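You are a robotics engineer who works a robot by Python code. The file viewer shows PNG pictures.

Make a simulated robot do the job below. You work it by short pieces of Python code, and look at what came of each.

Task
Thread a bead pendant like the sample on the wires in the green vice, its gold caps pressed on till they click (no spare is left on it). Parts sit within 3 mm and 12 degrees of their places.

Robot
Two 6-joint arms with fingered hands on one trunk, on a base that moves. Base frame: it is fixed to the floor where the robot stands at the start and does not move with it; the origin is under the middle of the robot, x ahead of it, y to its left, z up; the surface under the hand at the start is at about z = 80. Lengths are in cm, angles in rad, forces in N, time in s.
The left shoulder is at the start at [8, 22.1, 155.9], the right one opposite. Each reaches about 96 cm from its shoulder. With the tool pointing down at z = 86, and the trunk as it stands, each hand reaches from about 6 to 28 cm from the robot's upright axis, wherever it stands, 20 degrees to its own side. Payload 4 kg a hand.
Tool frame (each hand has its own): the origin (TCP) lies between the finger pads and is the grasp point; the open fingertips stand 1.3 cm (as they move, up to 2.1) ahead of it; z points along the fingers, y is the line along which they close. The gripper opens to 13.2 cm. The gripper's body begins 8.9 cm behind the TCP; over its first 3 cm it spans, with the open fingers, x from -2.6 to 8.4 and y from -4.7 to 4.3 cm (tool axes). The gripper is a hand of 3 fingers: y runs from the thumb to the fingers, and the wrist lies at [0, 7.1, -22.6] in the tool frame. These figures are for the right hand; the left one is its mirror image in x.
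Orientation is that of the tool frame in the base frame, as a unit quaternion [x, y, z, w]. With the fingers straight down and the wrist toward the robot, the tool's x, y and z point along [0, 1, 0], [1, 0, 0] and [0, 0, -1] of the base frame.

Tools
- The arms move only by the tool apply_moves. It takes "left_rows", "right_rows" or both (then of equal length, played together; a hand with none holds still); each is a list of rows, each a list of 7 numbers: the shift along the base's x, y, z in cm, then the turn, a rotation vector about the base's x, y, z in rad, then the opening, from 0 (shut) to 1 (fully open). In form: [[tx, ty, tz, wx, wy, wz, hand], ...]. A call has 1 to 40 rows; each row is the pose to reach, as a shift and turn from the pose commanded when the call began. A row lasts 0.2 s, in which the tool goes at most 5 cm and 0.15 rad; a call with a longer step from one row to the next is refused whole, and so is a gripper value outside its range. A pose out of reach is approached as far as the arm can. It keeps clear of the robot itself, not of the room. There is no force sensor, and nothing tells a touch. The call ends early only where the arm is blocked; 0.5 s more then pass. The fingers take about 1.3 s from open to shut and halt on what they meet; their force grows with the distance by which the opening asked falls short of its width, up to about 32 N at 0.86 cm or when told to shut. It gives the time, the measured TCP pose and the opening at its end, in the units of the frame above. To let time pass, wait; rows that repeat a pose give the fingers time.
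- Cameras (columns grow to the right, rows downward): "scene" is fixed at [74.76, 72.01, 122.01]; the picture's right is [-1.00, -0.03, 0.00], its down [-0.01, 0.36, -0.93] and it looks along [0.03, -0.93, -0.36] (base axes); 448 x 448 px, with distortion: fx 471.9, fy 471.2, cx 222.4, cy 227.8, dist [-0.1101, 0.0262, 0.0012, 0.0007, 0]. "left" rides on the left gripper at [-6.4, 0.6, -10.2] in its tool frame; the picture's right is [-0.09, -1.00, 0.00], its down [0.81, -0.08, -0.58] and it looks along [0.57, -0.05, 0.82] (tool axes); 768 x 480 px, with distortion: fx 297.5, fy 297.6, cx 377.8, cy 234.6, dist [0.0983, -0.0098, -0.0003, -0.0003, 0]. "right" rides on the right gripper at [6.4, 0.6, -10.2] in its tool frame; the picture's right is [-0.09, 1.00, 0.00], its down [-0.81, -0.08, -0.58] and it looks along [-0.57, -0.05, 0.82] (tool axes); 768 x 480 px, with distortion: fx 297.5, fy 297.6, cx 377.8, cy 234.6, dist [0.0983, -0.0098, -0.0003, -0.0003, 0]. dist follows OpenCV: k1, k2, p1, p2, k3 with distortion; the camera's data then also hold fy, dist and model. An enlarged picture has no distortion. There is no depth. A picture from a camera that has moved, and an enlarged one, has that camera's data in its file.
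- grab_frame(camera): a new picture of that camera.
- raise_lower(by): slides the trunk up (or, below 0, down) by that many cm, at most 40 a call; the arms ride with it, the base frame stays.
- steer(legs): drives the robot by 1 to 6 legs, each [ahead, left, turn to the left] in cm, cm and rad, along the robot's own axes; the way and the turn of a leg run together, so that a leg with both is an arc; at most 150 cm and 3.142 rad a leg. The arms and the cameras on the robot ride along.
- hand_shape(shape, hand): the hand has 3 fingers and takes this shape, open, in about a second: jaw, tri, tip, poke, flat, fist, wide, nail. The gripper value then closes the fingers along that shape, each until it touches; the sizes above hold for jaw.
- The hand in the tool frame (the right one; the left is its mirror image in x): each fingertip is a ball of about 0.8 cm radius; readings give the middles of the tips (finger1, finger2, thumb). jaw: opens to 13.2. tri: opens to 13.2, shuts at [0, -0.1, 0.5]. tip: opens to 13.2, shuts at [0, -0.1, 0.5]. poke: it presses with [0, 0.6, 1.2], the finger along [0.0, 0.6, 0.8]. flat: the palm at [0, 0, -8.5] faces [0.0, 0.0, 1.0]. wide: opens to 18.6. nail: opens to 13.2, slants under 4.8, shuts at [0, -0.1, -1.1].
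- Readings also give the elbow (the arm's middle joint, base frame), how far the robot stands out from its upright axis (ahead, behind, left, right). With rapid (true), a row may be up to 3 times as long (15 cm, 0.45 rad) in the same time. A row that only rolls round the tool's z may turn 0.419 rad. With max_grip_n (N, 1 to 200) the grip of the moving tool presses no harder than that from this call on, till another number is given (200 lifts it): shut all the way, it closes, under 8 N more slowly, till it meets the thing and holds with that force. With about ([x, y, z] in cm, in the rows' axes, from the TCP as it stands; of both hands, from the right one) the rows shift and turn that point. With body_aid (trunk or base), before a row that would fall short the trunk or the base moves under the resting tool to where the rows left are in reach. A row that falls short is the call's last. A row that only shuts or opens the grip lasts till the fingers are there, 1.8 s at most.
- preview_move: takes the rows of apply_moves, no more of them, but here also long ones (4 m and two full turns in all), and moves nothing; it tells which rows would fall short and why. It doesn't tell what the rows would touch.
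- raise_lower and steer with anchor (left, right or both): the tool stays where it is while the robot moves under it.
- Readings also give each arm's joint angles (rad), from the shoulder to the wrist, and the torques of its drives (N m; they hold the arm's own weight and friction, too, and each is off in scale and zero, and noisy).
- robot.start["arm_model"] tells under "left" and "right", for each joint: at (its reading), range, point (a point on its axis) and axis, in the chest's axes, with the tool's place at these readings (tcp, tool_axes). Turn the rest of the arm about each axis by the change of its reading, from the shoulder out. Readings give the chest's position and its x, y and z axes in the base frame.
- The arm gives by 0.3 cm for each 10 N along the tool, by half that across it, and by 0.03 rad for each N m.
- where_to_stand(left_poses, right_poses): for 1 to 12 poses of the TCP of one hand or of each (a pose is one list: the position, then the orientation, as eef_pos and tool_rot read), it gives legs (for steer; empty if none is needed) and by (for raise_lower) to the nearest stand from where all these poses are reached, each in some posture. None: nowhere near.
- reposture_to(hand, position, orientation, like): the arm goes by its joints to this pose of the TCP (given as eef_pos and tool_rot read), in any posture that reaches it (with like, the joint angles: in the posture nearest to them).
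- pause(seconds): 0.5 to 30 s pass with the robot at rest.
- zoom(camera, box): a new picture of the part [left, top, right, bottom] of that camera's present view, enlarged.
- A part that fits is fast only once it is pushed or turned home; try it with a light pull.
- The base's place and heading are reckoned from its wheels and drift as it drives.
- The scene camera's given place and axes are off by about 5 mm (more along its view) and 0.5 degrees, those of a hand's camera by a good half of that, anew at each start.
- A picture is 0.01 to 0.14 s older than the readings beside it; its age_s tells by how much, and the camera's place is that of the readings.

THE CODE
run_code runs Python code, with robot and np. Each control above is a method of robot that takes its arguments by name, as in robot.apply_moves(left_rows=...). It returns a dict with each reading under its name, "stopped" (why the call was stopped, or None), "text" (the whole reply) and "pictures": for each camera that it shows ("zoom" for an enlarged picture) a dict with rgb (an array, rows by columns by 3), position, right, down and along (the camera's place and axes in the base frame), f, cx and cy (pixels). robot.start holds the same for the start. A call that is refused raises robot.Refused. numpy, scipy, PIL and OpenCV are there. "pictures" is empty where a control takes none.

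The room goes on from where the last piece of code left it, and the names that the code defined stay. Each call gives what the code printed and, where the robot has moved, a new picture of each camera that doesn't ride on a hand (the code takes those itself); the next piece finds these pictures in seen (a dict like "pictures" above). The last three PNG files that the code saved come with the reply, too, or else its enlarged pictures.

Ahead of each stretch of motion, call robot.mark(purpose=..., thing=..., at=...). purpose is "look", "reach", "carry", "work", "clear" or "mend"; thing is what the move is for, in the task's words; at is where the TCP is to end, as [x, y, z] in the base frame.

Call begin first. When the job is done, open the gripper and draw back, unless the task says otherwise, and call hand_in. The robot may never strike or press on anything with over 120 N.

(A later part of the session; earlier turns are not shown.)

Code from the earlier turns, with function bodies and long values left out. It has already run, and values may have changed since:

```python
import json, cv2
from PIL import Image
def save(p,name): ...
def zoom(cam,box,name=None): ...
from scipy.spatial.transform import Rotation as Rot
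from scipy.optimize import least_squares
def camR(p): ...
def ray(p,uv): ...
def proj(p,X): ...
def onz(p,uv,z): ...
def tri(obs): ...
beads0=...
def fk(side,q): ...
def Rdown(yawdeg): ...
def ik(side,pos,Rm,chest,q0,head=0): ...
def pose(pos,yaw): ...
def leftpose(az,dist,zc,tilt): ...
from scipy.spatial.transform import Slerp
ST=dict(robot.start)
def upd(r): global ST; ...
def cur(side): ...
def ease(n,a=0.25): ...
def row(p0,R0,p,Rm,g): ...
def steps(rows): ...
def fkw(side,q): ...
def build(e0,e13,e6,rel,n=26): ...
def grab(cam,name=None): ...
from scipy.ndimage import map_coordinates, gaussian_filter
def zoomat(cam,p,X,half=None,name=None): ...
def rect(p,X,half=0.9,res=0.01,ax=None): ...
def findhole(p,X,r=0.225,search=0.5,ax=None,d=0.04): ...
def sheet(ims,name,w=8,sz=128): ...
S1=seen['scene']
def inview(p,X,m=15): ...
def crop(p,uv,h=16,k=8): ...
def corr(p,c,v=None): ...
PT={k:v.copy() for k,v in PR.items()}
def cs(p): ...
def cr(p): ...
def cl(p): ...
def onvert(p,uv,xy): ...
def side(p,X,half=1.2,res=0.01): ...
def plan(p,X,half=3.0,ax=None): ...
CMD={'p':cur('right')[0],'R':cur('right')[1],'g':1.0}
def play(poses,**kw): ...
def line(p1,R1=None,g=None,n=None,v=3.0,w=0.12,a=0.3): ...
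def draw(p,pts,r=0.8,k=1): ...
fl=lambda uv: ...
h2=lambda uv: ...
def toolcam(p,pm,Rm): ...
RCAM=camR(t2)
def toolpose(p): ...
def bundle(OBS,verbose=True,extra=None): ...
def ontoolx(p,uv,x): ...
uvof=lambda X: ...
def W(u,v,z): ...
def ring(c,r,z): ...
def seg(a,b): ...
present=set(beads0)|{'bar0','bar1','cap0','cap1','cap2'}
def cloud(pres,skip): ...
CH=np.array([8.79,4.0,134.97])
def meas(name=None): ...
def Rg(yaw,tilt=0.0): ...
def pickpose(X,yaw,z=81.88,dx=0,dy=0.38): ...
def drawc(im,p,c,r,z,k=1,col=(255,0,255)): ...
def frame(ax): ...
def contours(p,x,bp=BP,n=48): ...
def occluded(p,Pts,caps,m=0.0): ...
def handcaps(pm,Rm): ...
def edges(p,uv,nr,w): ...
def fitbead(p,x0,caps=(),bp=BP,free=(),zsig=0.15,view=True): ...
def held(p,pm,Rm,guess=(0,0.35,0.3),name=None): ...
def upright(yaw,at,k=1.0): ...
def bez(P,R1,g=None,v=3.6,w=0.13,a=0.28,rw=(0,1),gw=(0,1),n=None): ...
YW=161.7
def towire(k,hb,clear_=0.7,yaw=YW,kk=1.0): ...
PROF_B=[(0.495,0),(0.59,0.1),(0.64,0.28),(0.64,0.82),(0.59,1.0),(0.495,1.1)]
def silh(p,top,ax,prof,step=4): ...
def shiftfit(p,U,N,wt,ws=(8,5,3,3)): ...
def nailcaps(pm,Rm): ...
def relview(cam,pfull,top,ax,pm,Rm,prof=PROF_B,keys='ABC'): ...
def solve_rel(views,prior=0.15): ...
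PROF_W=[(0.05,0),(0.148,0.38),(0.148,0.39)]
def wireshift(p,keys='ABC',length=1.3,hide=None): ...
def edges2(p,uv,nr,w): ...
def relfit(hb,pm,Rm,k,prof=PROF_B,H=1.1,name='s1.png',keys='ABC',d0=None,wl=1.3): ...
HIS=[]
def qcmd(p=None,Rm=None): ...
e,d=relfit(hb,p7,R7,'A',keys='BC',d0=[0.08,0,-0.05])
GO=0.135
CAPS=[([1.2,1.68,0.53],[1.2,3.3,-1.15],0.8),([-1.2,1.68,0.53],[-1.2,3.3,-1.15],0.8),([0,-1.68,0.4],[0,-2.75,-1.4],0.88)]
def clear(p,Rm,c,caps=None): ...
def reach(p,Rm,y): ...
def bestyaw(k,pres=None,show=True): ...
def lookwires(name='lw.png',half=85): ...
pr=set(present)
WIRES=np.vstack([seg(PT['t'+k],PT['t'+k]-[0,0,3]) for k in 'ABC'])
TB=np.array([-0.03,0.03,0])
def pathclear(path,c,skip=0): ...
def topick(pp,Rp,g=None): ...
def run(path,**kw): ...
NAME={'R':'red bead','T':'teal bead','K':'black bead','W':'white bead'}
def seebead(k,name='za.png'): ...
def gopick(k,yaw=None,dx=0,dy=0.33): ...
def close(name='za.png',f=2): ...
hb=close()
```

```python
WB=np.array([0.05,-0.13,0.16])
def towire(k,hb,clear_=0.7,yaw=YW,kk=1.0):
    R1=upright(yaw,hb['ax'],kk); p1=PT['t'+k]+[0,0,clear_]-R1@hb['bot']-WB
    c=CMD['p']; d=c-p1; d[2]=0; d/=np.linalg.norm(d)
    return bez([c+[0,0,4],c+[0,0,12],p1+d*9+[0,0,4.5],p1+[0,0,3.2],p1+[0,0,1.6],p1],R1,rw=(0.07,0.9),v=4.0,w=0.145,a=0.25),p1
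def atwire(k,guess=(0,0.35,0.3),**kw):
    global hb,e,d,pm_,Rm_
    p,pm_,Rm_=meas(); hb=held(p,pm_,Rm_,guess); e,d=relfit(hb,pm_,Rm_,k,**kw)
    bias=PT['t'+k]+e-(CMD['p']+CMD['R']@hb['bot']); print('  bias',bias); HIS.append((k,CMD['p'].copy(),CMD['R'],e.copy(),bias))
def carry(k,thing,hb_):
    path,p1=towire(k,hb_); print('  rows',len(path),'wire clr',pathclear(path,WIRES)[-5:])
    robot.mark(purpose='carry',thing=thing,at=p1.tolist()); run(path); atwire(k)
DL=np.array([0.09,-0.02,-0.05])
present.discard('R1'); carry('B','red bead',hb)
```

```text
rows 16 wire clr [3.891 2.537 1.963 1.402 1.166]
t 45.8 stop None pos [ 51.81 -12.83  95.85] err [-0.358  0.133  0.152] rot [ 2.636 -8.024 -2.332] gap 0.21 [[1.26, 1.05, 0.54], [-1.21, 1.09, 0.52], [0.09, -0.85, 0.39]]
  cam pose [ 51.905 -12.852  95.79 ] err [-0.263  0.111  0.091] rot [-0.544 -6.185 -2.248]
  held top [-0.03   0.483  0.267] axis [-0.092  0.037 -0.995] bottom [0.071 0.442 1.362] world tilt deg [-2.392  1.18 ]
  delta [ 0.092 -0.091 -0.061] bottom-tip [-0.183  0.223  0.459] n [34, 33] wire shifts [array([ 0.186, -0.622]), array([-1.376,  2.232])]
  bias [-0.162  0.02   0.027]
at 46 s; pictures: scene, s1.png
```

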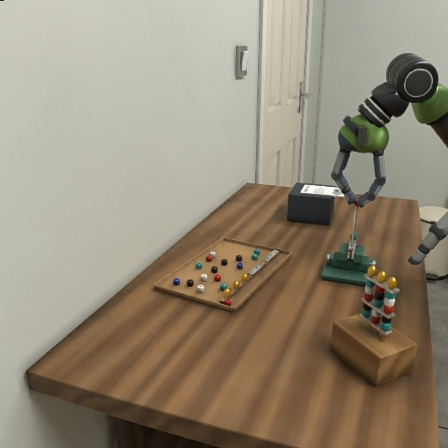

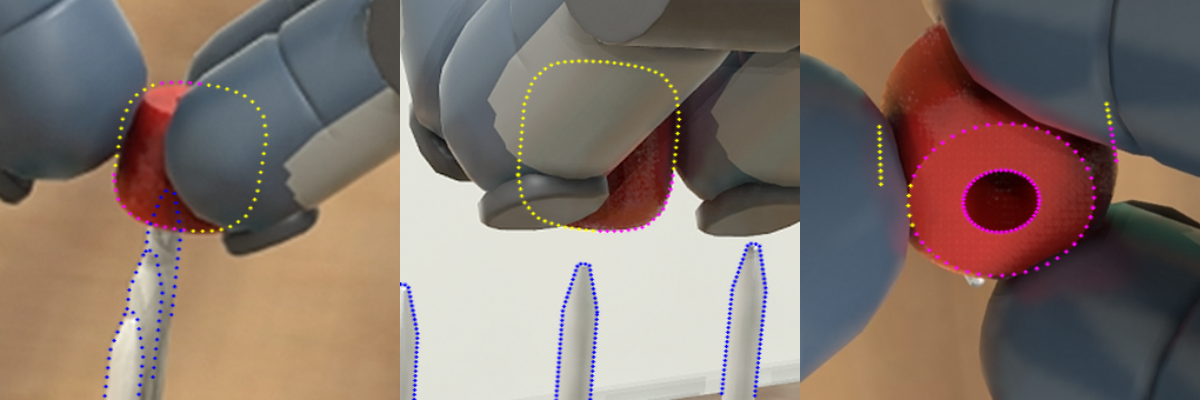

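```python
TRAJ=[]
_play=play
def play(poses,**kw):
    r=_play(poses,**kw); TRAJ.append(dict(poses=poses,q=np.array(r['right_joint angles']),pos=np.array(r['right_eef_pos']),quat=np.array(r['right_tool_rot']),chest=np.array(r['chest position']),chax=np.array(r['chest axes']))); return r
def trim(k,h=0.15,gain=1.0,fix=False,n=2,**kw):
    R1=CMD['R']; ax=Rm_@hb['ax']; v=np.cross(ax,[0,0,1.])
    if fix or np.linalg.norm(v)>0.06: R1=Rot.from_rotvec(v).as_matrix()@R1; print('  tilt fix',np.degrees(v))
    tg=CMD['p']+CMD['R']@hb['bot']-R1@hb['bot']-e*[gain,gain,1]+[0,0,h]
    play(line(tg,R1,n=n)); print('  q',ST['right_joint angles'],qcmd()); atwire(k,**kw)
print(ST['right_joint angles'],qcmd())
trim('B',0.15)
```

```text
[-0.202, -0.072, 0.0, 2.409, -0.274, -1.665, -2.707] [-0.192 -0.059  0.     2.385 -0.263 -1.665 -2.715]
t 46.6 stop None pos [ 52.23 -13.19  95.4 ] err [-0.121 -0.004  0.01 ] rot [ 3.086 -5.233 -2.215] gap 0.21 [[1.26, 1.05, 0.54], [-1.21, 1.09, 0.52], [0.09, -0.85, 0.39]]
  q [-0.187, -0.073, 0.0, 2.396, -0.264, -1.649, -2.714] [-0.183 -0.061  0.     2.377 -0.258 -1.652 -2.718]
  cam pose [ 52.263 -13.299  95.438] err [-0.088 -0.113  0.048] rot [ 0.027 -4.403 -2.969]
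  held top [-0.02   0.483  0.251] axis [-0.099  0.039 -0.994] bottom [0.088 0.441 1.345] world tilt deg [-2.255  1.577]
  delta [-0.038  0.12  -0.049] bottom-tip [ 0.037 -0.03   0.136] n [33, 30] wire shifts [array([0.003, 1.918]), array([-1.932,  4.492])]
  bias [-0.12   0.008 -0.002]
at 47 s; pictures: scene, s1.png
```

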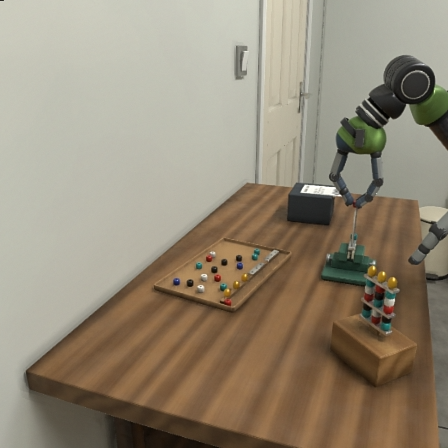

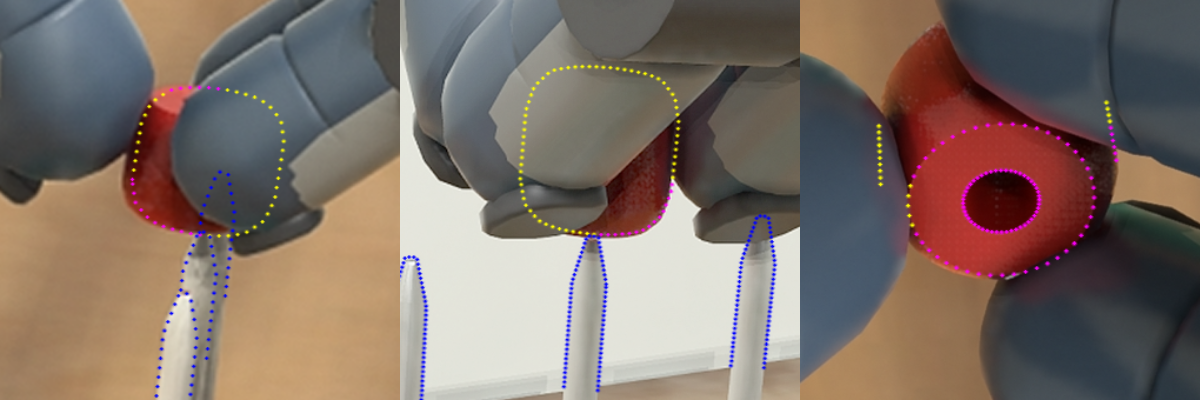

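```python
def edges3(p,uv,nr,w):
    I=gaussian_filter(p['rgb'].astype(np.float32),(0.7,0.7,0)); s=np.arange(-w-3,w+3.01,0.25); X=uv[:,None,:]+s[None,:,None]*nr[:,None,:]
    V=np.stack([map_coordinates(I[...,c],[X[...,1],X[...,0]],order=1,mode='nearest') for c in range(3)],-1)
    bg=V[:,-6:].mean(1); D=np.linalg.norm(V-bg[:,None],axis=2); so=np.zeros(len(uv)); go=np.zeros(len(uv))
    wood=(bg[:,0]>bg[:,1]+15)&(bg[:,1]>bg[:,2]+10)&(bg[:,1]>85)
    for i in range(len(uv)):
        j=np.where(D[i]>30)[0]
        if not len(j) or not wood[i]: continue
        j=j[-1]; lev=0.5*D[i,max(0,j-8):j+1].max(); m=np.where(D[i,:j+8]>lev)[0][-1]; so[i]=s[m]+0.125; go[i]=abs(so[i])<w+1
    return so,go
def relfit(hb,pm,Rm,k,prof=PROF_B,H=1.1,name='s1.png',keys='ABC',d0=None,wl=1.3):
    top=pm+Rm@hb['top']; ax=Rm@hb['ax']; lf=grab('left'); Z=[]
    for cam,pf in(('scene',S1),('left',lf)):
        z=zoomat(cam,pf,PT['t'+k]+[0,0,0.3],half=25 if cam=='scene' else 40); z=cs(z) if cam=='scene' else cl(z)
        if cam=='scene': dw=np.array([0.,1.0]); UW=np.vstack([silh(z,PT['t'+j],[0,0,1],PROF_W+[(0.148,0.8)],step=2)[0] for j in keys])+dw
        else: dw,UW=wireshift(z,keys,wl)
        z['cx']+=dw[0]; z['cy']+=dw[1]; Z.append((cam,z,UW,dw))
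    d0=DL.copy() if d0 is None else np.array(d0); d=d0.copy()
    for it,(ws,wl_) in enumerate([(9,0),(6,18),(4,10),(3,5)]):
        rows=[];rhs=[];keep=[]
        for cam,z,UW,dw in Z:
            U,N,X=silh(z,top+d,ax,prof,step=2 if cam=='scene' else 3); c=U.mean(0); N*=np.sign(((U-c)*N).sum(1))[:,None]
            caps=handcaps(pm+d,Rm)+nailcaps(pm+d,Rm); sc=np.linalg.norm(top-z['position'])/z['f']
            if cam=='scene': s,g=edges3(z,U,N,ws); wt=(~occluded(z,X,caps[1:2]+caps[4:5],0.06))*g*((X-top-d)@ax<-0.45)
            else:
                s,g=edges2(z,U,N,max(wl_,3)); wt=(~occluded(z,X,caps[1:2]+caps[4:5],0.03))*np.clip((g-0.02)/0.08,0,1)*(wl_>0)*((X-top-d)@ax<-0.5)
                o=U+(s[:,None]+3)*N; br=map_coordinates(z['rgb'].mean(2),[o[:,1],o[:,0]],order=1,mode='nearest'); wt=wt*(br>140)
            rows.append(wt[:,None]*(N@camR(z)[:2])); rhs.append(wt*s*sc); keep.append((U,wt))
        A=np.vstack(rows); b=np.concatenate(rhs)
        dd=least_squares(lambda y:np.r_[(A@y-b)/0.025,(d+y-d0)/0.08],np.zeros(3),loss='soft_l1',f_scale=1.2).x; d=d+dd
    ims=[]
    for (cam,z,UW,dw),(U,wt) in zip(Z,keep):
        K=2 if cam=='scene' else 1; im=cv2.resize(z['rgb'],None,fx=K,fy=K,interpolation=cv2.INTER_CUBIC)
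        if cam=='left': im=(255*(im/255.)**0.7).astype(np.uint8)
        for q,c in [(q,(255,0,255) if k_>0.2 else (255,255,0)) for q,k_ in zip(U[::2],wt[::2])]+[(q,(0,0,255)) for q in UW[::2]]:
            q=(q+.5)*K-.5; cv2.circle(im,(int(q[0]*8),int(q[1]*8)),7,c,-1,cv2.LINE_AA,3)
        c=((proj(z,top-[0,0,1.0])+.5)*K).astype(int); im=cv2.copyMakeBorder(im,150,150,150,150,cv2.BORDER_CONSTANT)[c[1]:c[1]+300,c[0]:c[0]+300]
        ims.append(im[::-1,::-1] if cam=='left' else im)
    if 'im' in hb: ims.append(hb['im'])
    sheet(ims,name,w=3,sz=400)
    e=top+d-H*ax-PT['t'+k]; print('  delta',d,'bottom-tip',e,'n',[round(float(w.sum())) for _,w in keep],'wire shift',Z[1][3])
    return e,d
atwire('B')
p=grab('right'); zz=zoomat('right',p,PT['bA']+[0,-0.3,0]); im=zz['rgb'].copy()
for k in 'AB': drawc(im,cr(zz),PT['b'+k],0.148,PT['b'+k][2])
Image.fromarray(im).save('za.png')
```

```text
cam pose [ 52.263 -13.299  95.438] err [-0.088 -0.113  0.048] rot [ 0.027 -4.403 -2.969]
  held top [-0.024  0.483  0.258] axis [-0.098  0.04  -0.994] bottom [0.083 0.439 1.352] world tilt deg [-2.353  1.534]
  delta [ 0.028  0.005 -0.083] bottom-tip [ 0.107 -0.14   0.095] n [24, 31] wire shift [-1.937  4.442]
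  bias [-0.053 -0.107 -0.036]
at 47 s; pictures: s1.png, za.png
```

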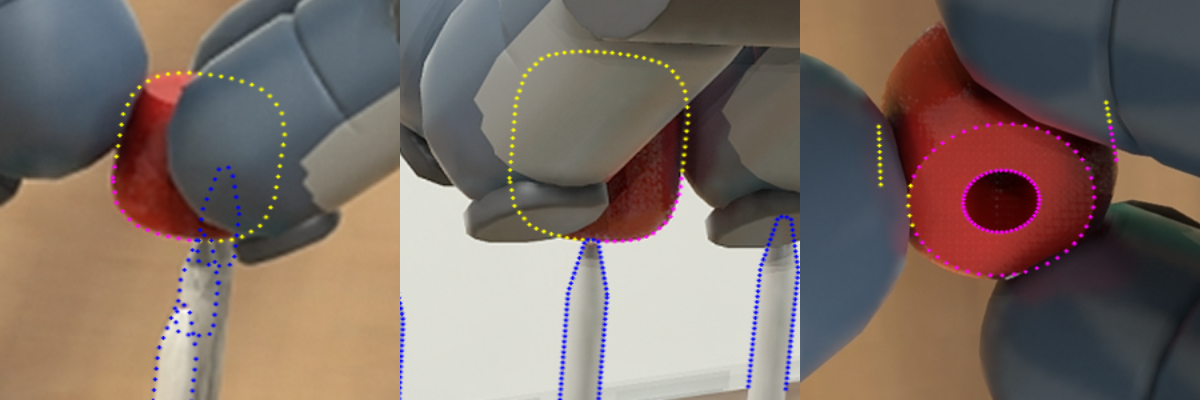

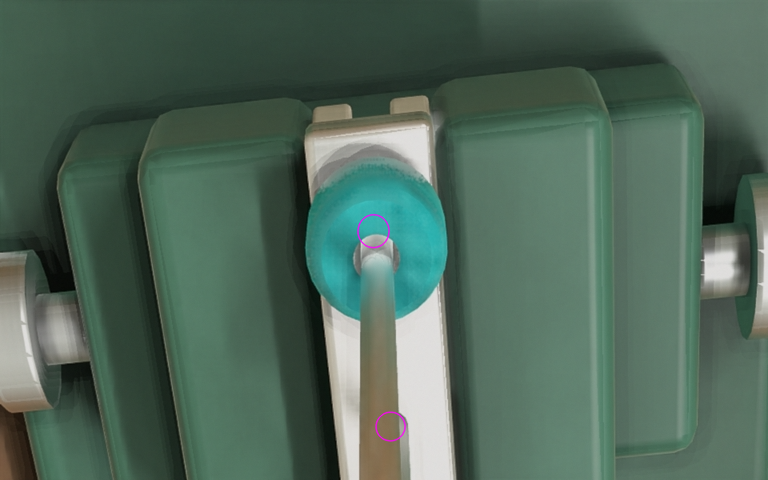

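```python
trim('B',0.095,gain=0.6,n=1)
```

```text
t 47.0 stop None pos [ 52.19 -13.16  95.38] err [-0.096 -0.058 -0.009] rot [ 2.636 -8.024 -2.332] gap 0.21 [[1.26, 1.05, 0.54], [-1.21, 1.09, 0.52], [0.09, -0.85, 0.39]]
  q [-0.19, -0.072, 0.0, 2.396, -0.265, -1.651, -2.712] [-0.187 -0.062  0.     2.378 -0.26  -1.653 -2.716]
  cam pose [ 52.243 -13.218  95.392] err [-0.043 -0.116  0.003] rot [-1.154 -4.978 -2.207]
  held top [-0.023  0.483  0.256] axis [-0.098  0.039 -0.994] bottom [0.085 0.44  1.349] world tilt deg [-2.304  1.608]
  delta [ 0.047 -0.017 -0.029] bottom-tip [ 0.105 -0.085  0.105] n [24, 30] wire shift [-1.671  4.157]
  bias [ 0.011 -0.134 -0.029]
at 47 s; pictures: scene, s1.png
```

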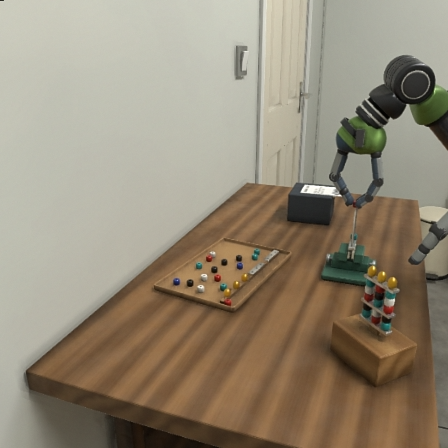

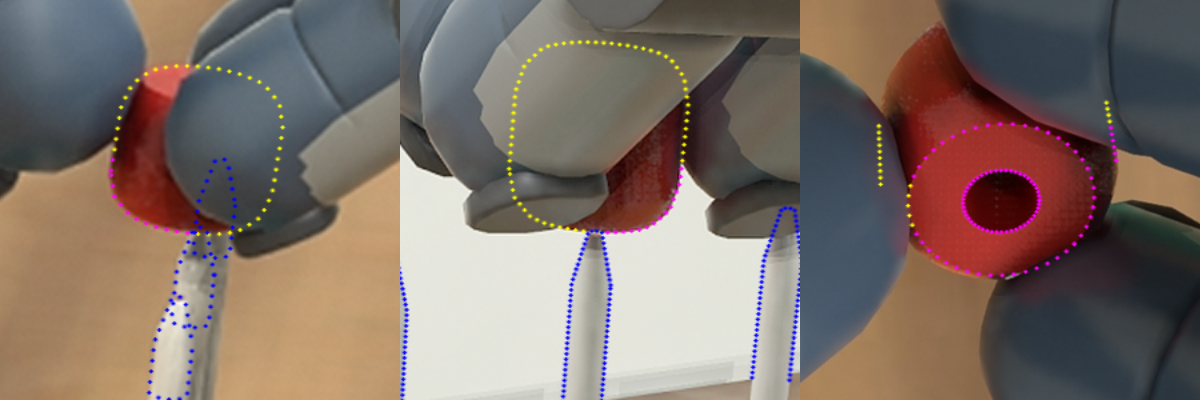

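```python
trim('B',0.0,gain=0.6,n=1)
```

```text
t 47.8 stop None pos [ 52.09 -13.11  95.26] err [-0.133 -0.059 -0.025] rot [ 2.636 -8.024 -2.332] gap 0.21 [[1.26, 1.05, 0.54], [-1.21, 1.09, 0.52], [0.09, -0.85, 0.39]]
  q [-0.192, -0.075, 0.0, 2.396, -0.267, -1.648, -2.709] [-0.189 -0.066  0.     2.378 -0.261 -1.65  -2.714]
  cam pose [ 52.098 -13.212  95.404] err [-0.125 -0.162  0.119] rot [ 0.045 -6.445 -0.81 ]
  held top [-0.014  0.484  0.24 ] axis [-0.101  0.04  -0.994] bottom [0.097 0.44  1.333] world tilt deg [-2.391  1.678]
  delta [ 0.117  0.089 -0.145] bottom-tip [0.028 0.015 0.015] n [22, 29] wire shift [-1.637  4.981]
  bias [ 0.001 -0.073 -0.029]
at 48 s; pictures: scene, s1.png
```

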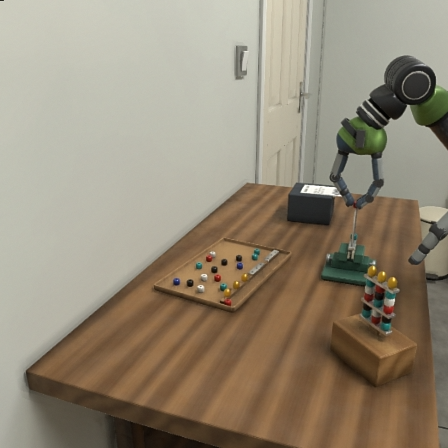

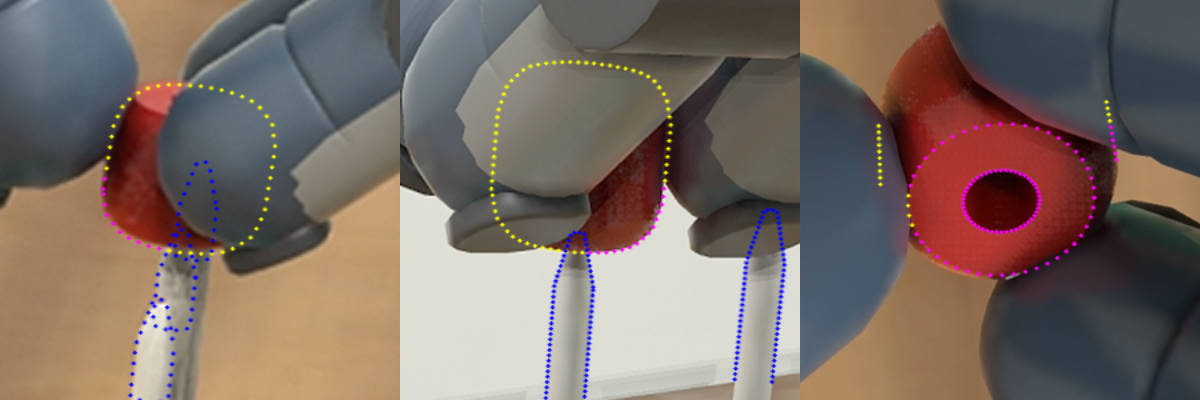

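```python
def insert(k,thing,depth=0.7,gain=0.5):
    global hb2
    tg=CMD['p']-e*[gain,gain,1]-[0,0,depth]
    robot.mark(purpose='carry',thing=thing,at=tg.tolist()); play(line(tg,n=3))
    p,pm,Rm=meas(); hb2=held(p,pm,Rm,hb['top']); 
    mv=np.linalg.norm((hb2['top']-hb['top'])@RCAM[:2].T); ok=mv<0.13 and np.linalg.norm(hb2['ax']-hb['ax'])<0.16
    print('  moved in grip',round(mv,3),'ok',ok)
    if not ok: relfit(hb2,pm,Rm,k)
    return ok
def release(thing):
    robot.mark(purpose='clear',thing=thing,at=CMD['p'].tolist()); play([(CMD['p'],CMD['R'],GO)]); lookwires()
if insert('B','red bead'):
    release('red bead')
    TB=np.array([-0.06,0.14,0]); t,sc=gopick('T2')
```

```text
t 48.7 stop None pos [ 52.1  -13.2   94.59] err [-0.109 -0.142  0.021] rot [ 2.636 -8.024 -2.332] gap 0.21 [[1.26, 1.05, 0.54], [-1.21, 1.09, 0.52], [0.09, -0.85, 0.39]]
  cam pose [ 52.243 -13.122  94.706] err [ 0.034 -0.064  0.137] rot [ 0.85  -5.272 -3.317]
  held top [-0.028  0.479  0.266] axis [-0.093  0.017 -0.996] bottom [0.075 0.46  1.361] world tilt deg [-1.256  0.824]
  moved in grip 0.005 ok True
t 49.7 stop None pos [ 52.09 -13.21  94.56] err [-0.119 -0.152 -0.009] rot [ 2.636 -8.024 -2.332] gap 1.8 [[1.17, 1.65, 0.53], [-1.14, 1.73, 0.5], [0.05, -1.85, 0.39]]
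T2 yaw 160 clear 0.29
  rows 10 wire clr [0.647 0.965 2.309 4.794 7.267] tray clr [6.034 2.427 0.478 0.175]
t 52.3 stop None pos [ 70.28 -20.5   81.94] err [-0.126 -0.082  0.14 ] rot [-4.915 -3.441 -6.341] gap 1.84 [[1.17, 1.65, 0.53], [-1.14, 1.73, 0.5], [0.05, -1.85, 0.39]]
  cam pose [ 70.26  -20.555  81.901] err [-0.146 -0.137  0.101] rot [-6.201 -2.346 -7.465]
  bead in tool [-0.019  0.284  0.296] score 0.7 vs map [-0.155  0.005  0.   ]
at 52 s; pictures: scene, lw.png, za.png
```

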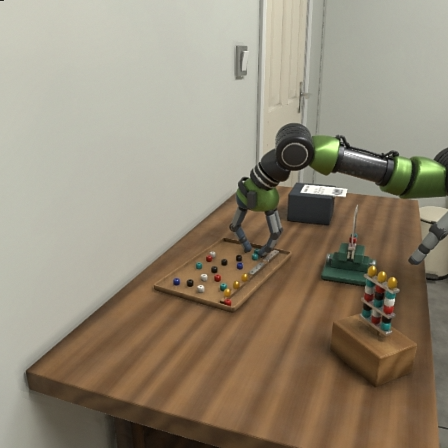

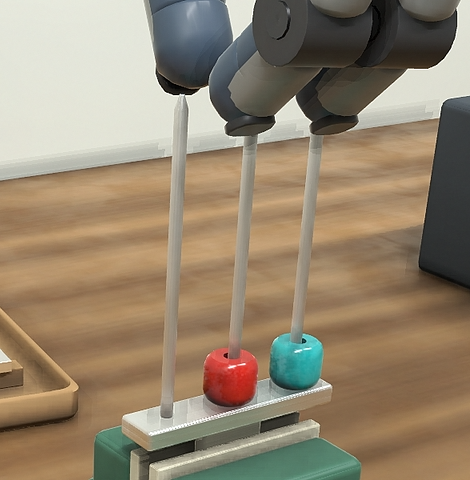

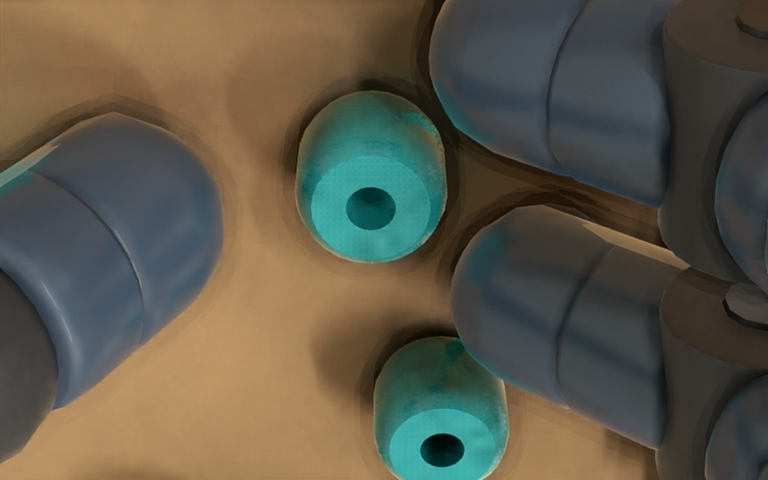

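```python
def ease2(n):
    t=(np.arange(n*20)+.5)/(n*20); v=np.minimum(1,t/0.18)*np.minimum(1,(1-t)/0.5)**1.6; s=np.cumsum(v); s/=s[-1]; return s[19::20]
def bez(P,R1,g=None,v=4.4,w=0.145,a=0.28,rw=(0,1),gw=(0,1),n=None):
    from math import comb
    P=np.array([CMD['p']]+[np.array(q,float) for q in P]); m=len(P)-1; t=np.linspace(0,1,400)[:,None]
    B=sum(comb(m,i)*t**i*(1-t)**(m-i)*P[i] for i in range(m+1)); s=np.r_[0,np.cumsum(np.linalg.norm(np.diff(B,axis=0),axis=1))]
    ang=Rot.from_matrix(R1@CMD['R'].T).magnitude(); g0=CMD['g']; g=g0 if g is None else g
    n=n or int(np.ceil(max(s[-1]/v,ang/w/(rw[1]-rw[0]))/0.6)); sl=Slerp([0,1],Rot.from_matrix([CMD['R'],R1])); out=[]
    for u in ease2(n):
        p=np.array([np.interp(u*s[-1],s,B[:,i]) for i in range(3)]); f=lambda wv:float(np.clip((u-wv[0])/(wv[1]-wv[0]),0,1))
        out.append((p,sl(f(rw)).as_matrix(),g0+(g-g0)*f(gw)))
    return out
WB=np.array([-0.02,-0.09,0.04]); DL=np.array([0.07,0,-0.07])
def towire(k,hb,clear_=0.5,yaw=YW,kk=1.0):
    R1=upright(yaw,hb['ax'],kk); p1=PT['t'+k]+[0,0,clear_]-R1@hb['bot']-WB
    c=CMD['p']; d=c-p1; d[2]=0; d/=np.linalg.norm(d)
    return bez([c+[0,0,4],c+[0,0,12],p1+d*9+[0,0,4.5],p1+[0,0,3.2],p1+[0,0,1.6],p1],R1,rw=(0.07,0.92),v=4.2),p1
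def gripok(hb): return -1.15<ST['right_fingertips'][2][1]<-0.7 and hb['ax'][2]<-0.96 and abs(hb['top'][0])<0.22 and 0.05<hb['top'][2]<0.45
def fetch(k,w):
    global hb
    hb=close('s0.png')
    if gripok(hb):
        present.discard(k); hb['bot']=hb['bot']+[-0.03,0,0.06]; carry(w,NAME[k[0]],hb)
fetch('T2','C')
```

```text
t 53.5 stop None pos [ 70.28 -20.5   81.94] err [-0.126 -0.082  0.14 ] rot [-4.915 -3.441 -6.341] gap 0.24 [[1.18, 0.72, 0.57], [-1.23, 0.95, 0.51], [0.01, -1.21, 0.39]]
  cam pose [ 70.258 -20.555  81.903] err [-0.147 -0.137  0.103] rot [-6.219 -3.318 -7.246]
  held top [0.075 0.148 0.116] axis [ 0.01  -0.09  -0.996] bottom [0.063 0.247 1.212] world tilt deg [ 4.452 -2.014]
at 54 s; pictures: scene, s0.png
```

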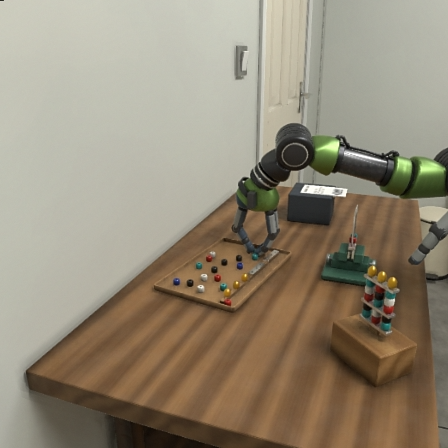

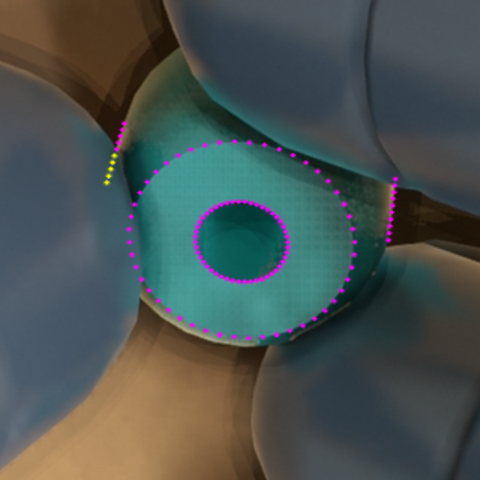

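```python
def gripok(hb): return -1.35<ST['right_fingertips'][2][1]<-0.7 and hb['ax'][2]<-0.96 and abs(hb['top'][0])<0.25 and 0.0<hb['top'][2]<0.45
present.discard('T2'); hb['bot']=np.array([0.02,0.35,1.35]); carry('C','teal bead',hb)
```

```text
rows 12 wire clr [2.537 2.031 1.551 1.261 1.207]
t 56.3 stop None pos [ 52.64 -11.32  95.89] err [ 0.013 -0.186  0.15 ] rot [-1.386 -5.977 -7.586] gap 0.24 [[1.18, 0.72, 0.57], [-1.23, 0.95, 0.51], [0.02, -1.03, 0.45]]
  cam pose [ 52.606 -11.308  95.734] err [-0.021 -0.174 -0.006] rot [-2.25  -2.16  -6.599]
  held top [0.015 0.131 0.232] axis [ 0.054 -0.136 -0.989] bottom [-0.045  0.281  1.32 ] world tilt deg [ 1.595 -3.109]
  delta [ 0.124  0.075 -0.021] bottom-tip [0.21  0.03  0.467] n [24, 33] wire shift [-1.302  1.564]
  bias [ 0.107 -0.101 -0.028]
at 56 s; pictures: scene, s1.png
```

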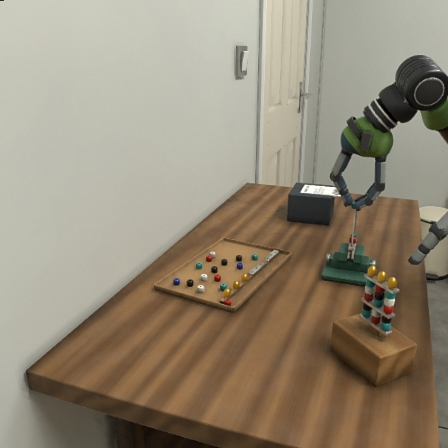

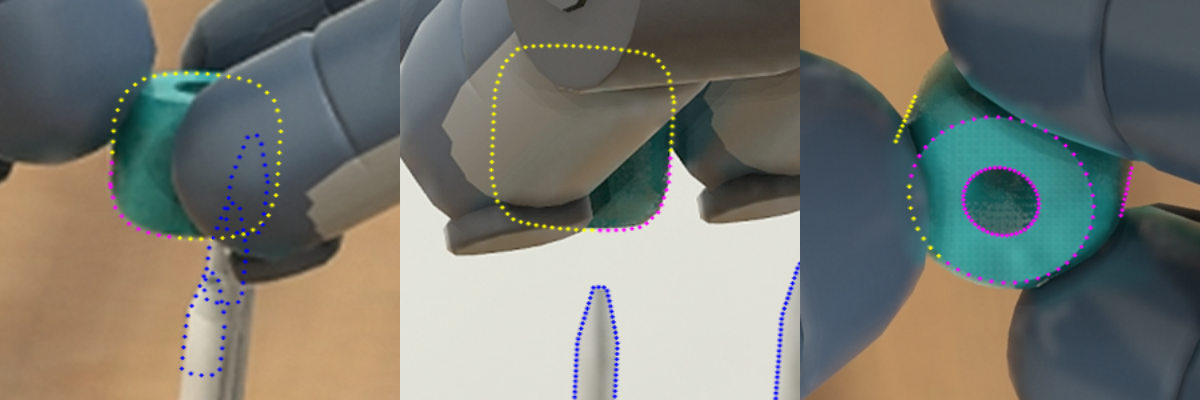

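```python
def soft(p1,R1=None,n=3):
    p0,R0=CMD['p'],CMD['R']; R1=R0 if R1 is None else R1; sl=Slerp([0,1],Rot.from_matrix([R0,R1]))
    us={1:[1],2:[0.7,1],3:[0.5,0.87,1],4:[0.35,0.72,0.93,1]}[n]
    return [(p0+(np.array(p1)-p0)*u,sl(u).as_matrix(),CMD['g']) for u in us]
def trim(k,h=0.15,gain=0.8,fix=False,n=3,**kw):
    R1=CMD['R']; ax=Rm_@hb['ax']; v=np.cross(ax,[0,0,1.])
    if fix or np.linalg.norm(v)>0.075: R1=Rot.from_rotvec(v*0.8).as_matrix()@R1; print('  tilt fix',np.degrees(v))
    tg=CMD['p']+CMD['R']@hb['bot']-R1@hb['bot']-e*[gain,gain,1]+[0,0,h]; e0=e.copy()
    play(soft(tg,R1,n=n)); atwire(k,guess=hb['top'],**kw); print('  asked',-e0[:2]*gain,'got',(e-e0)[:2])
trim('C',0.12)
```

```text
t 57.1 stop None pos [ 52.62 -11.39  95.51] err [ 0.161 -0.232  0.117] rot [-1.386 -5.977 -7.586] gap 0.24 [[1.18, 0.72, 0.57], [-1.23, 0.95, 0.51], [0.02, -1.03, 0.45]]
  cam pose [ 52.444 -11.34   95.414] err [-0.015 -0.182  0.021] rot [-1.834 -1.512 -5.648]
  held top [0.009 0.131 0.242] axis [ 0.054 -0.136 -0.989] bottom [-0.051  0.28   1.331] world tilt deg [ 1.647 -3.115]
  delta [ 0.206  0.056 -0.037] bottom-tip [ 0.132 -0.016  0.122] n [25, 32] wire shift [-1.22   3.613]
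  bias [ 0.193 -0.127 -0.016]
  asked [-0.168 -0.024] got [-0.078 -0.046]
at 57 s; pictures: scene, s1.png
```

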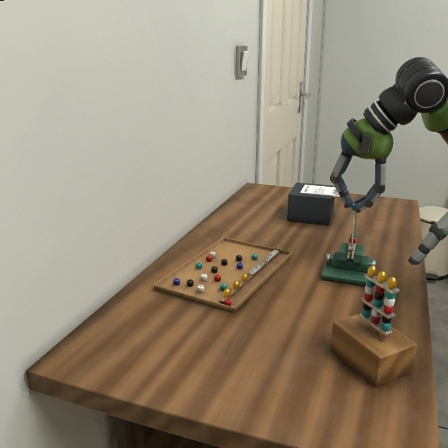

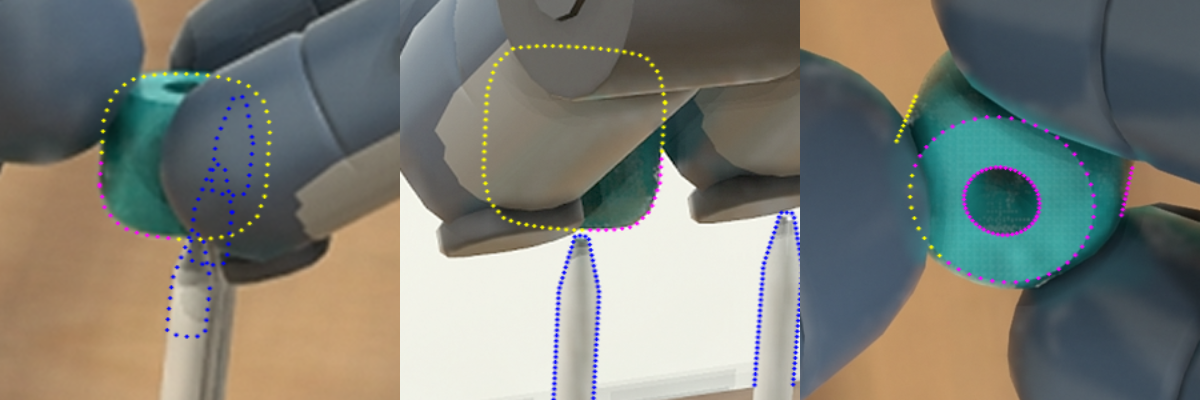

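```python
def align(k,tol=0.08,**kw):
    for i in range(4):
        if np.linalg.norm(e[:2])<tol and e[2]<0.3: return True
        if np.linalg.norm(d-DL)>0.26: return False
        big=np.linalg.norm(e[:2])
        trim(k,0.13 if e[2]>0.3 else max(0.04,min(e[2],0.13) if big>0.16 else e[2]-0.08),gain=0.85 if e[2]>0.3 else 0.75,n=3 if e[2]>0.3 else 1,**kw)
    return np.linalg.norm(e[:2])<tol
if align('C') and insert('C','teal bead'):
    release('teal bead'); t,sc=gopick('K1')
```

```text
t 57.9 stop None pos [ 52.3  -11.05  95.4 ] err [-0.061  0.096  0.087] rot [-1.386 -5.977 -7.586] gap 0.24 [[1.18, 0.72, 0.57], [-1.23, 0.95, 0.51], [0.02, -1.03, 0.45]]
  cam pose [ 52.317 -11.151  95.371] err [-0.044 -0.005  0.058] rot [-1.276 -2.741 -7.486]
  held top [0.006 0.13  0.247] axis [ 0.052 -0.141 -0.989] bottom [-0.051  0.285  1.335] world tilt deg [ 1.861 -3.105]
  delta [ 0.142 -0.043 -0.124] bottom-tip [-0.062  0.077 -0.013] n [21, 31] wire shift [-1.261  4.188]
  bias [ 0.102 -0.048 -0.066]
  asked [-0.099  0.012] got [-0.193  0.093]
t 58.4 stop None pos [ 52.31 -11.19  95.41] err [-0.097  0.014  0.044] rot [-1.386 -5.977 -7.586] gap 0.24 [[1.18, 0.72, 0.57], [-1.23, 0.95, 0.51], [0.02, -1.03, 0.45]]
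  cam pose [ 52.384 -11.306  95.372] err [-0.023 -0.102  0.006] rot [-2.764 -2.477 -7.515]
  held top [0.008 0.131 0.243] axis [ 0.053 -0.14  -0.989] bottom [-0.05   0.284  1.331] world tilt deg [ 1.8   -3.064]
  delta [ 0.084  0.105 -0.022] bottom-tip [-0.053  0.066  0.094] n [23, 32] wire shift [-1.118  3.758]
  bias [ 0.065 -0.    -0.016]
  asked [ 0.046 -0.058] got [ 0.009 -0.011]
t 58.9 stop None pos [ 52.33 -11.26  95.49] err [-0.117 -0.006  0.178] rot [-1.386 -5.977 -7.586] gap 0.24 [[1.18, 0.72, 0.57], [-1.23, 0.95, 0.51], [0.02, -1.03, 0.45]]
  cam pose [ 52.365 -11.377  95.394] err [-0.082 -0.124  0.082] rot [-2.602 -2.692 -5.397]
  held top [0.006 0.13  0.247] axis [ 0.055 -0.14  -0.989] bottom [-0.054  0.284  1.334] world tilt deg [ 1.796 -3.205]
  delta [ 0.194  0.064 -0.08 ] bottom-tip [ 0.04  -0.042  0.054] n [25, 32] wire shift [-0.817  3.394]
  bias [ 0.116 -0.062  0.002]
  asked [ 0.039 -0.05 ] got [ 0.092 -0.108]
t 59.8 stop None pos [ 52.42 -11.32  94.74] err [-0.007 -0.087  0.182] rot [-1.386 -5.977 -7.586] gap 0.24 [[1.27, 0.69, 0.45], [-1.23, 0.95, 0.51], [0.02, -1.03, 0.45]]
  cam pose [ 52.433 -11.404  94.735] err [ 0.006 -0.171  0.177] rot [-1.29  -0.95  -8.227]
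  held top [0.031 0.137 0.23 ] axis [ 0.134 -0.194 -0.972] bottom [-0.116  0.35   1.299] world tilt deg [ 3.412 -8.709]
  moved in grip 0.012 ok True
t 60.8 stop None pos [ 52.36 -11.26  94.64] err [-0.067 -0.027  0.082] rot [-1.386 -5.977 -7.586] gap 1.82 [[1.14, 1.73, 0.46], [-1.26, 1.73, 0.51], [-0.02, -1.86, 0.43]]
K1 yaw 105 clear 0.34
  rows 15 wire clr [0.905 1.026 1.872 3.798 5.871] tray clr [0.685 0.388 0.237 0.198]
t 64.2 stop None pos [ 73.95 -17.38  82.02] err [-0.066 -0.126  0.22 ] rot [-9.912 -1.305 -5.153] gap 1.82 [[1.14, 1.73, 0.46], [-1.26, 1.73, 0.51], [-0.02, -1.86, 0.43]]
  cam pose [ 74.004 -17.363  81.843] err [-0.012 -0.109  0.043] rot [-7.683 -0.179 -4.981]
  bead in tool [-0.012  0.353  0.234] score 0.89 vs map [-0.065  0.055  0.   ]
at 64 s; pictures: scene, s1.png, lw.png, za.png
```

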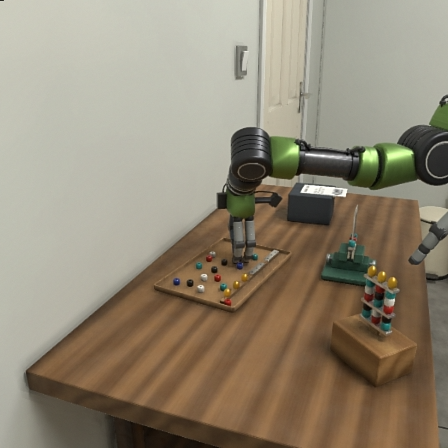

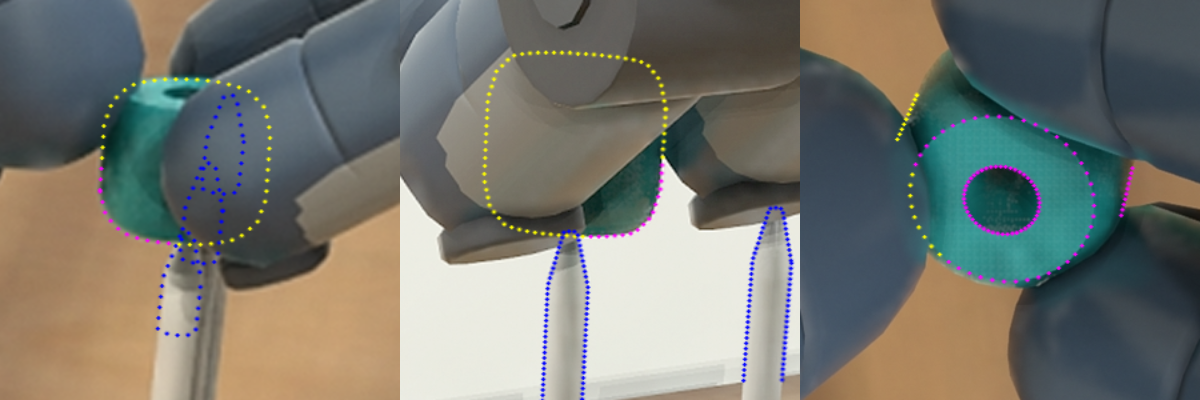

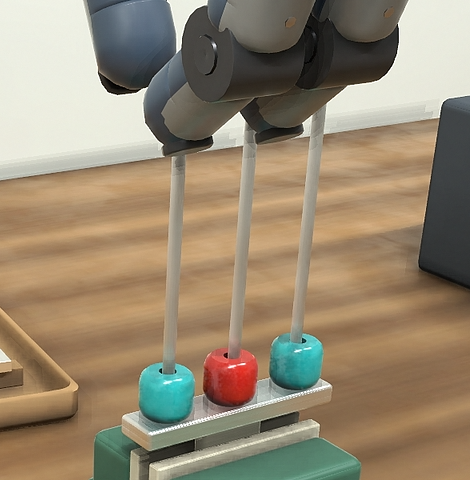

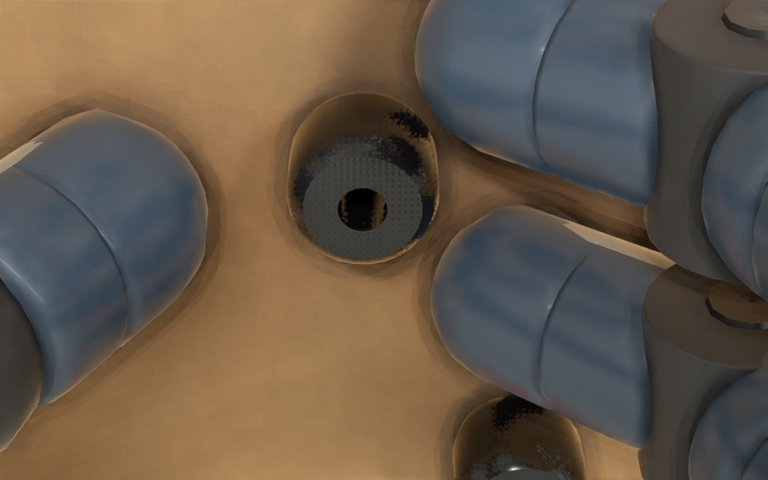

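```python
WB=np.array([0.06,-0.10,0.0]); DL=np.array([0.11,0.03,-0.06])
def fetch(k,w):
    global hb
    hb=close('s0.png')
    if gripok(hb):
        present.discard(k); b=hb['top']+[0,0,0]
        s_=(0.27-hb['top'][2]); hb['bot']=hb['bot']+s_*np.array([-0.6,0,1])+[0,0.03,0]
        carry(w,NAME[k[0]],hb); return True
    print('GRIP NOT OK'); return False
fetch('K1','A')
```

```text
t 65.2 stop None pos [ 73.93 -17.38  82.03] err [-0.086 -0.126  0.23 ] rot [-9.912 -1.305 -5.153] gap 0.22 [[1.2, 0.8, 0.51], [-1.19, 0.96, 0.53], [-0.04, -1.05, 0.37]]
  cam pose [ 73.994 -17.366  81.863] err [-0.023 -0.112  0.063] rot [-7.875 -0.127 -5.087]
  held top [0.079 0.256 0.154] axis [ 0.031 -0.07  -0.997] bottom [0.045 0.333 1.25 ] world tilt deg [-0.697 -3.891]
  rows 14 wire clr [2.236 1.865 1.448 1.234 1.194]
t 68.4 stop None pos [ 51.2  -14.96  95.91] err [-0.192 -0.206  0.114] rot [-0.455 -7.922 -5.827] gap 0.33 [[1.2, 0.8, 0.51], [-1.19, 0.96, 0.53], [-0.04, -1.05, 0.37]]
  cam pose [ 51.423 -14.924  95.796] err [ 0.031 -0.17   0.   ] rot [-0.583 -4.611 -5.982]
  held top [0.007 0.282 0.224] axis [ 0.058 -0.067 -0.996] bottom [-0.057  0.356  1.319] world tilt deg [-0.918 -1.393]
  delta [-0.071 -0.043  0.015] bottom-tip [-0.079 -0.081  0.561] n [19, 24] wire shift [-1.949  2.273]
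  bias [-0.033 -0.212  0.014]
at 68 s; pictures: scene, s0.png, s1.png
```

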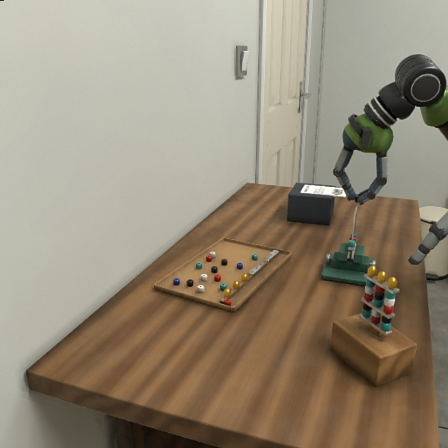

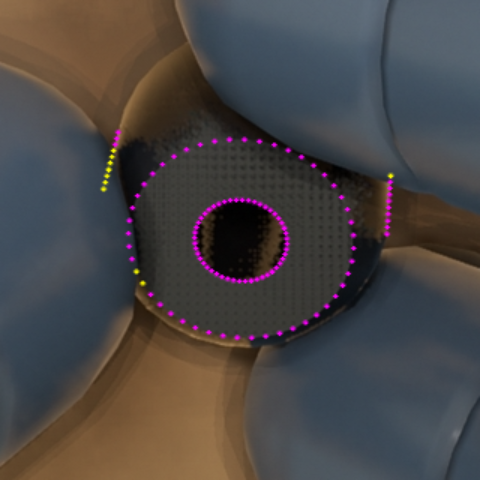

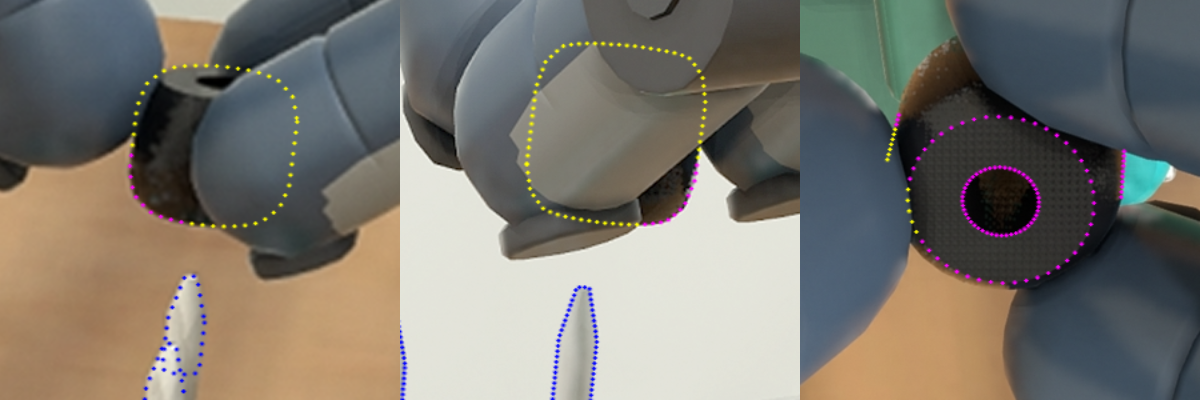

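```python
DL=np.array([0.08,0.01,-0.05])
def align(k,tol=0.095,**kw):
    for i in range(4):
        if np.linalg.norm(e[:2])<tol and e[2]<0.3: return True
        if np.linalg.norm(d-DL)>0.32: print('FIT DOUBTFUL'); return False
        big=np.linalg.norm(e[:2])
        trim(k,0.13 if e[2]>0.3 else max(0.04,min(e[2],0.13) if big>0.16 else e[2]-0.08),gain=0.8 if e[2]>0.3 else 0.65,n=3 if e[2]>0.3 else 1,**kw)
    return np.linalg.norm(e[:2])<tol
def pickok(t,sc): return sc>0.35 and abs(t[0])<0.2 and abs(t[1]-0.35)<0.27
def cycle(w,thing,k2,w2,**kw):
    if align(w) and insert(w,thing,gain=0.4):
        release(thing)
        if k2:
            t,sc=gopick(k2,**kw)
            if pickok(t,sc): return fetch(k2,w2)
            print('PICK NOT OK')
cycle('A','black bead','W1','B')
```

```text
t 69.7 stop None pos [ 51.28 -14.81  95.24] err [-0.175 -0.121 -0.125] rot [-1.702 -6.324 -4.735] gap 0.33 [[1.2, 0.8, 0.51], [-1.19, 0.96, 0.53], [-0.04, -1.05, 0.37]]
  cam pose [ 51.284 -14.901  95.411] err [-0.171 -0.212  0.047] rot [-1.953 -5.358 -6.679]
  held top [-0.005  0.282  0.243] axis [ 0.059 -0.07  -0.996] bottom [-0.069  0.359  1.338] world tilt deg [-0.829 -1.386]
  delta [ 0.098 -0.02  -0.09 ] bottom-tip [-0.045 -0.025  0.051] n [21, 22] wire shift [-1.697  4.244]
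  bias [-0.065 -0.232 -0.045]
  asked [0.063 0.065] got [0.035 0.056]
t 70.7 stop None pos [ 51.43 -14.81  94.63] err [-0.043 -0.131  0.016] rot [-1.61  -6.381 -7.525] gap 0.38 [[1.2, 0.8, 0.51], [-1.19, 0.96, 0.53], [0.03, -1.07, 0.33]]
  cam pose [ 51.596 -14.711  94.649] err [ 0.123 -0.032  0.035] rot [-0.02  -4.488 -6.795]
  held top [0.025 0.207 0.328] axis [ 0.013 -0.34  -0.941] bottom [0.011 0.581 1.362] world tilt deg [15.424 -4.28 ]
  moved in grip 0.103 ok False
  delta [-0.003 -0.137 -0.081] bottom-tip [-0.069  0.044 -0.74 ] n [19, 28] wire shift [-0.947  4.24 ]
at 71 s; pictures: scene, s1.png
```

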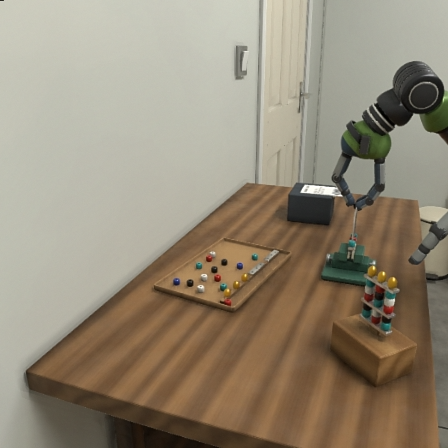

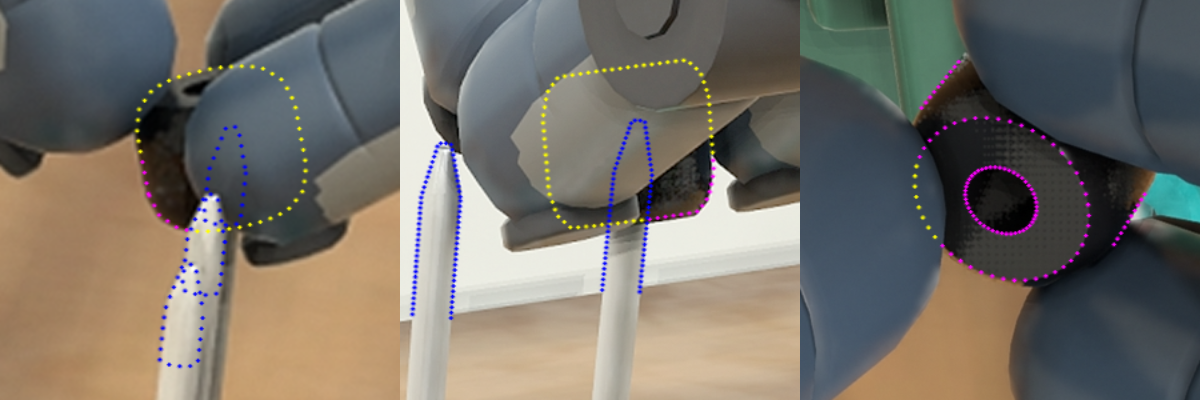

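```python
release('black bead')
```

```text
t 71.9 stop None pos [ 51.43 -14.81  94.6 ] err [-0.043 -0.131 -0.014] rot [-1.61  -6.381 -7.525] gap 1.88 [[1.23, 1.69, 0.44], [-1.21, 1.75, 0.48], [-0.01, -1.72, 0.4]]
at 72 s; pictures: scene, lw.png
```

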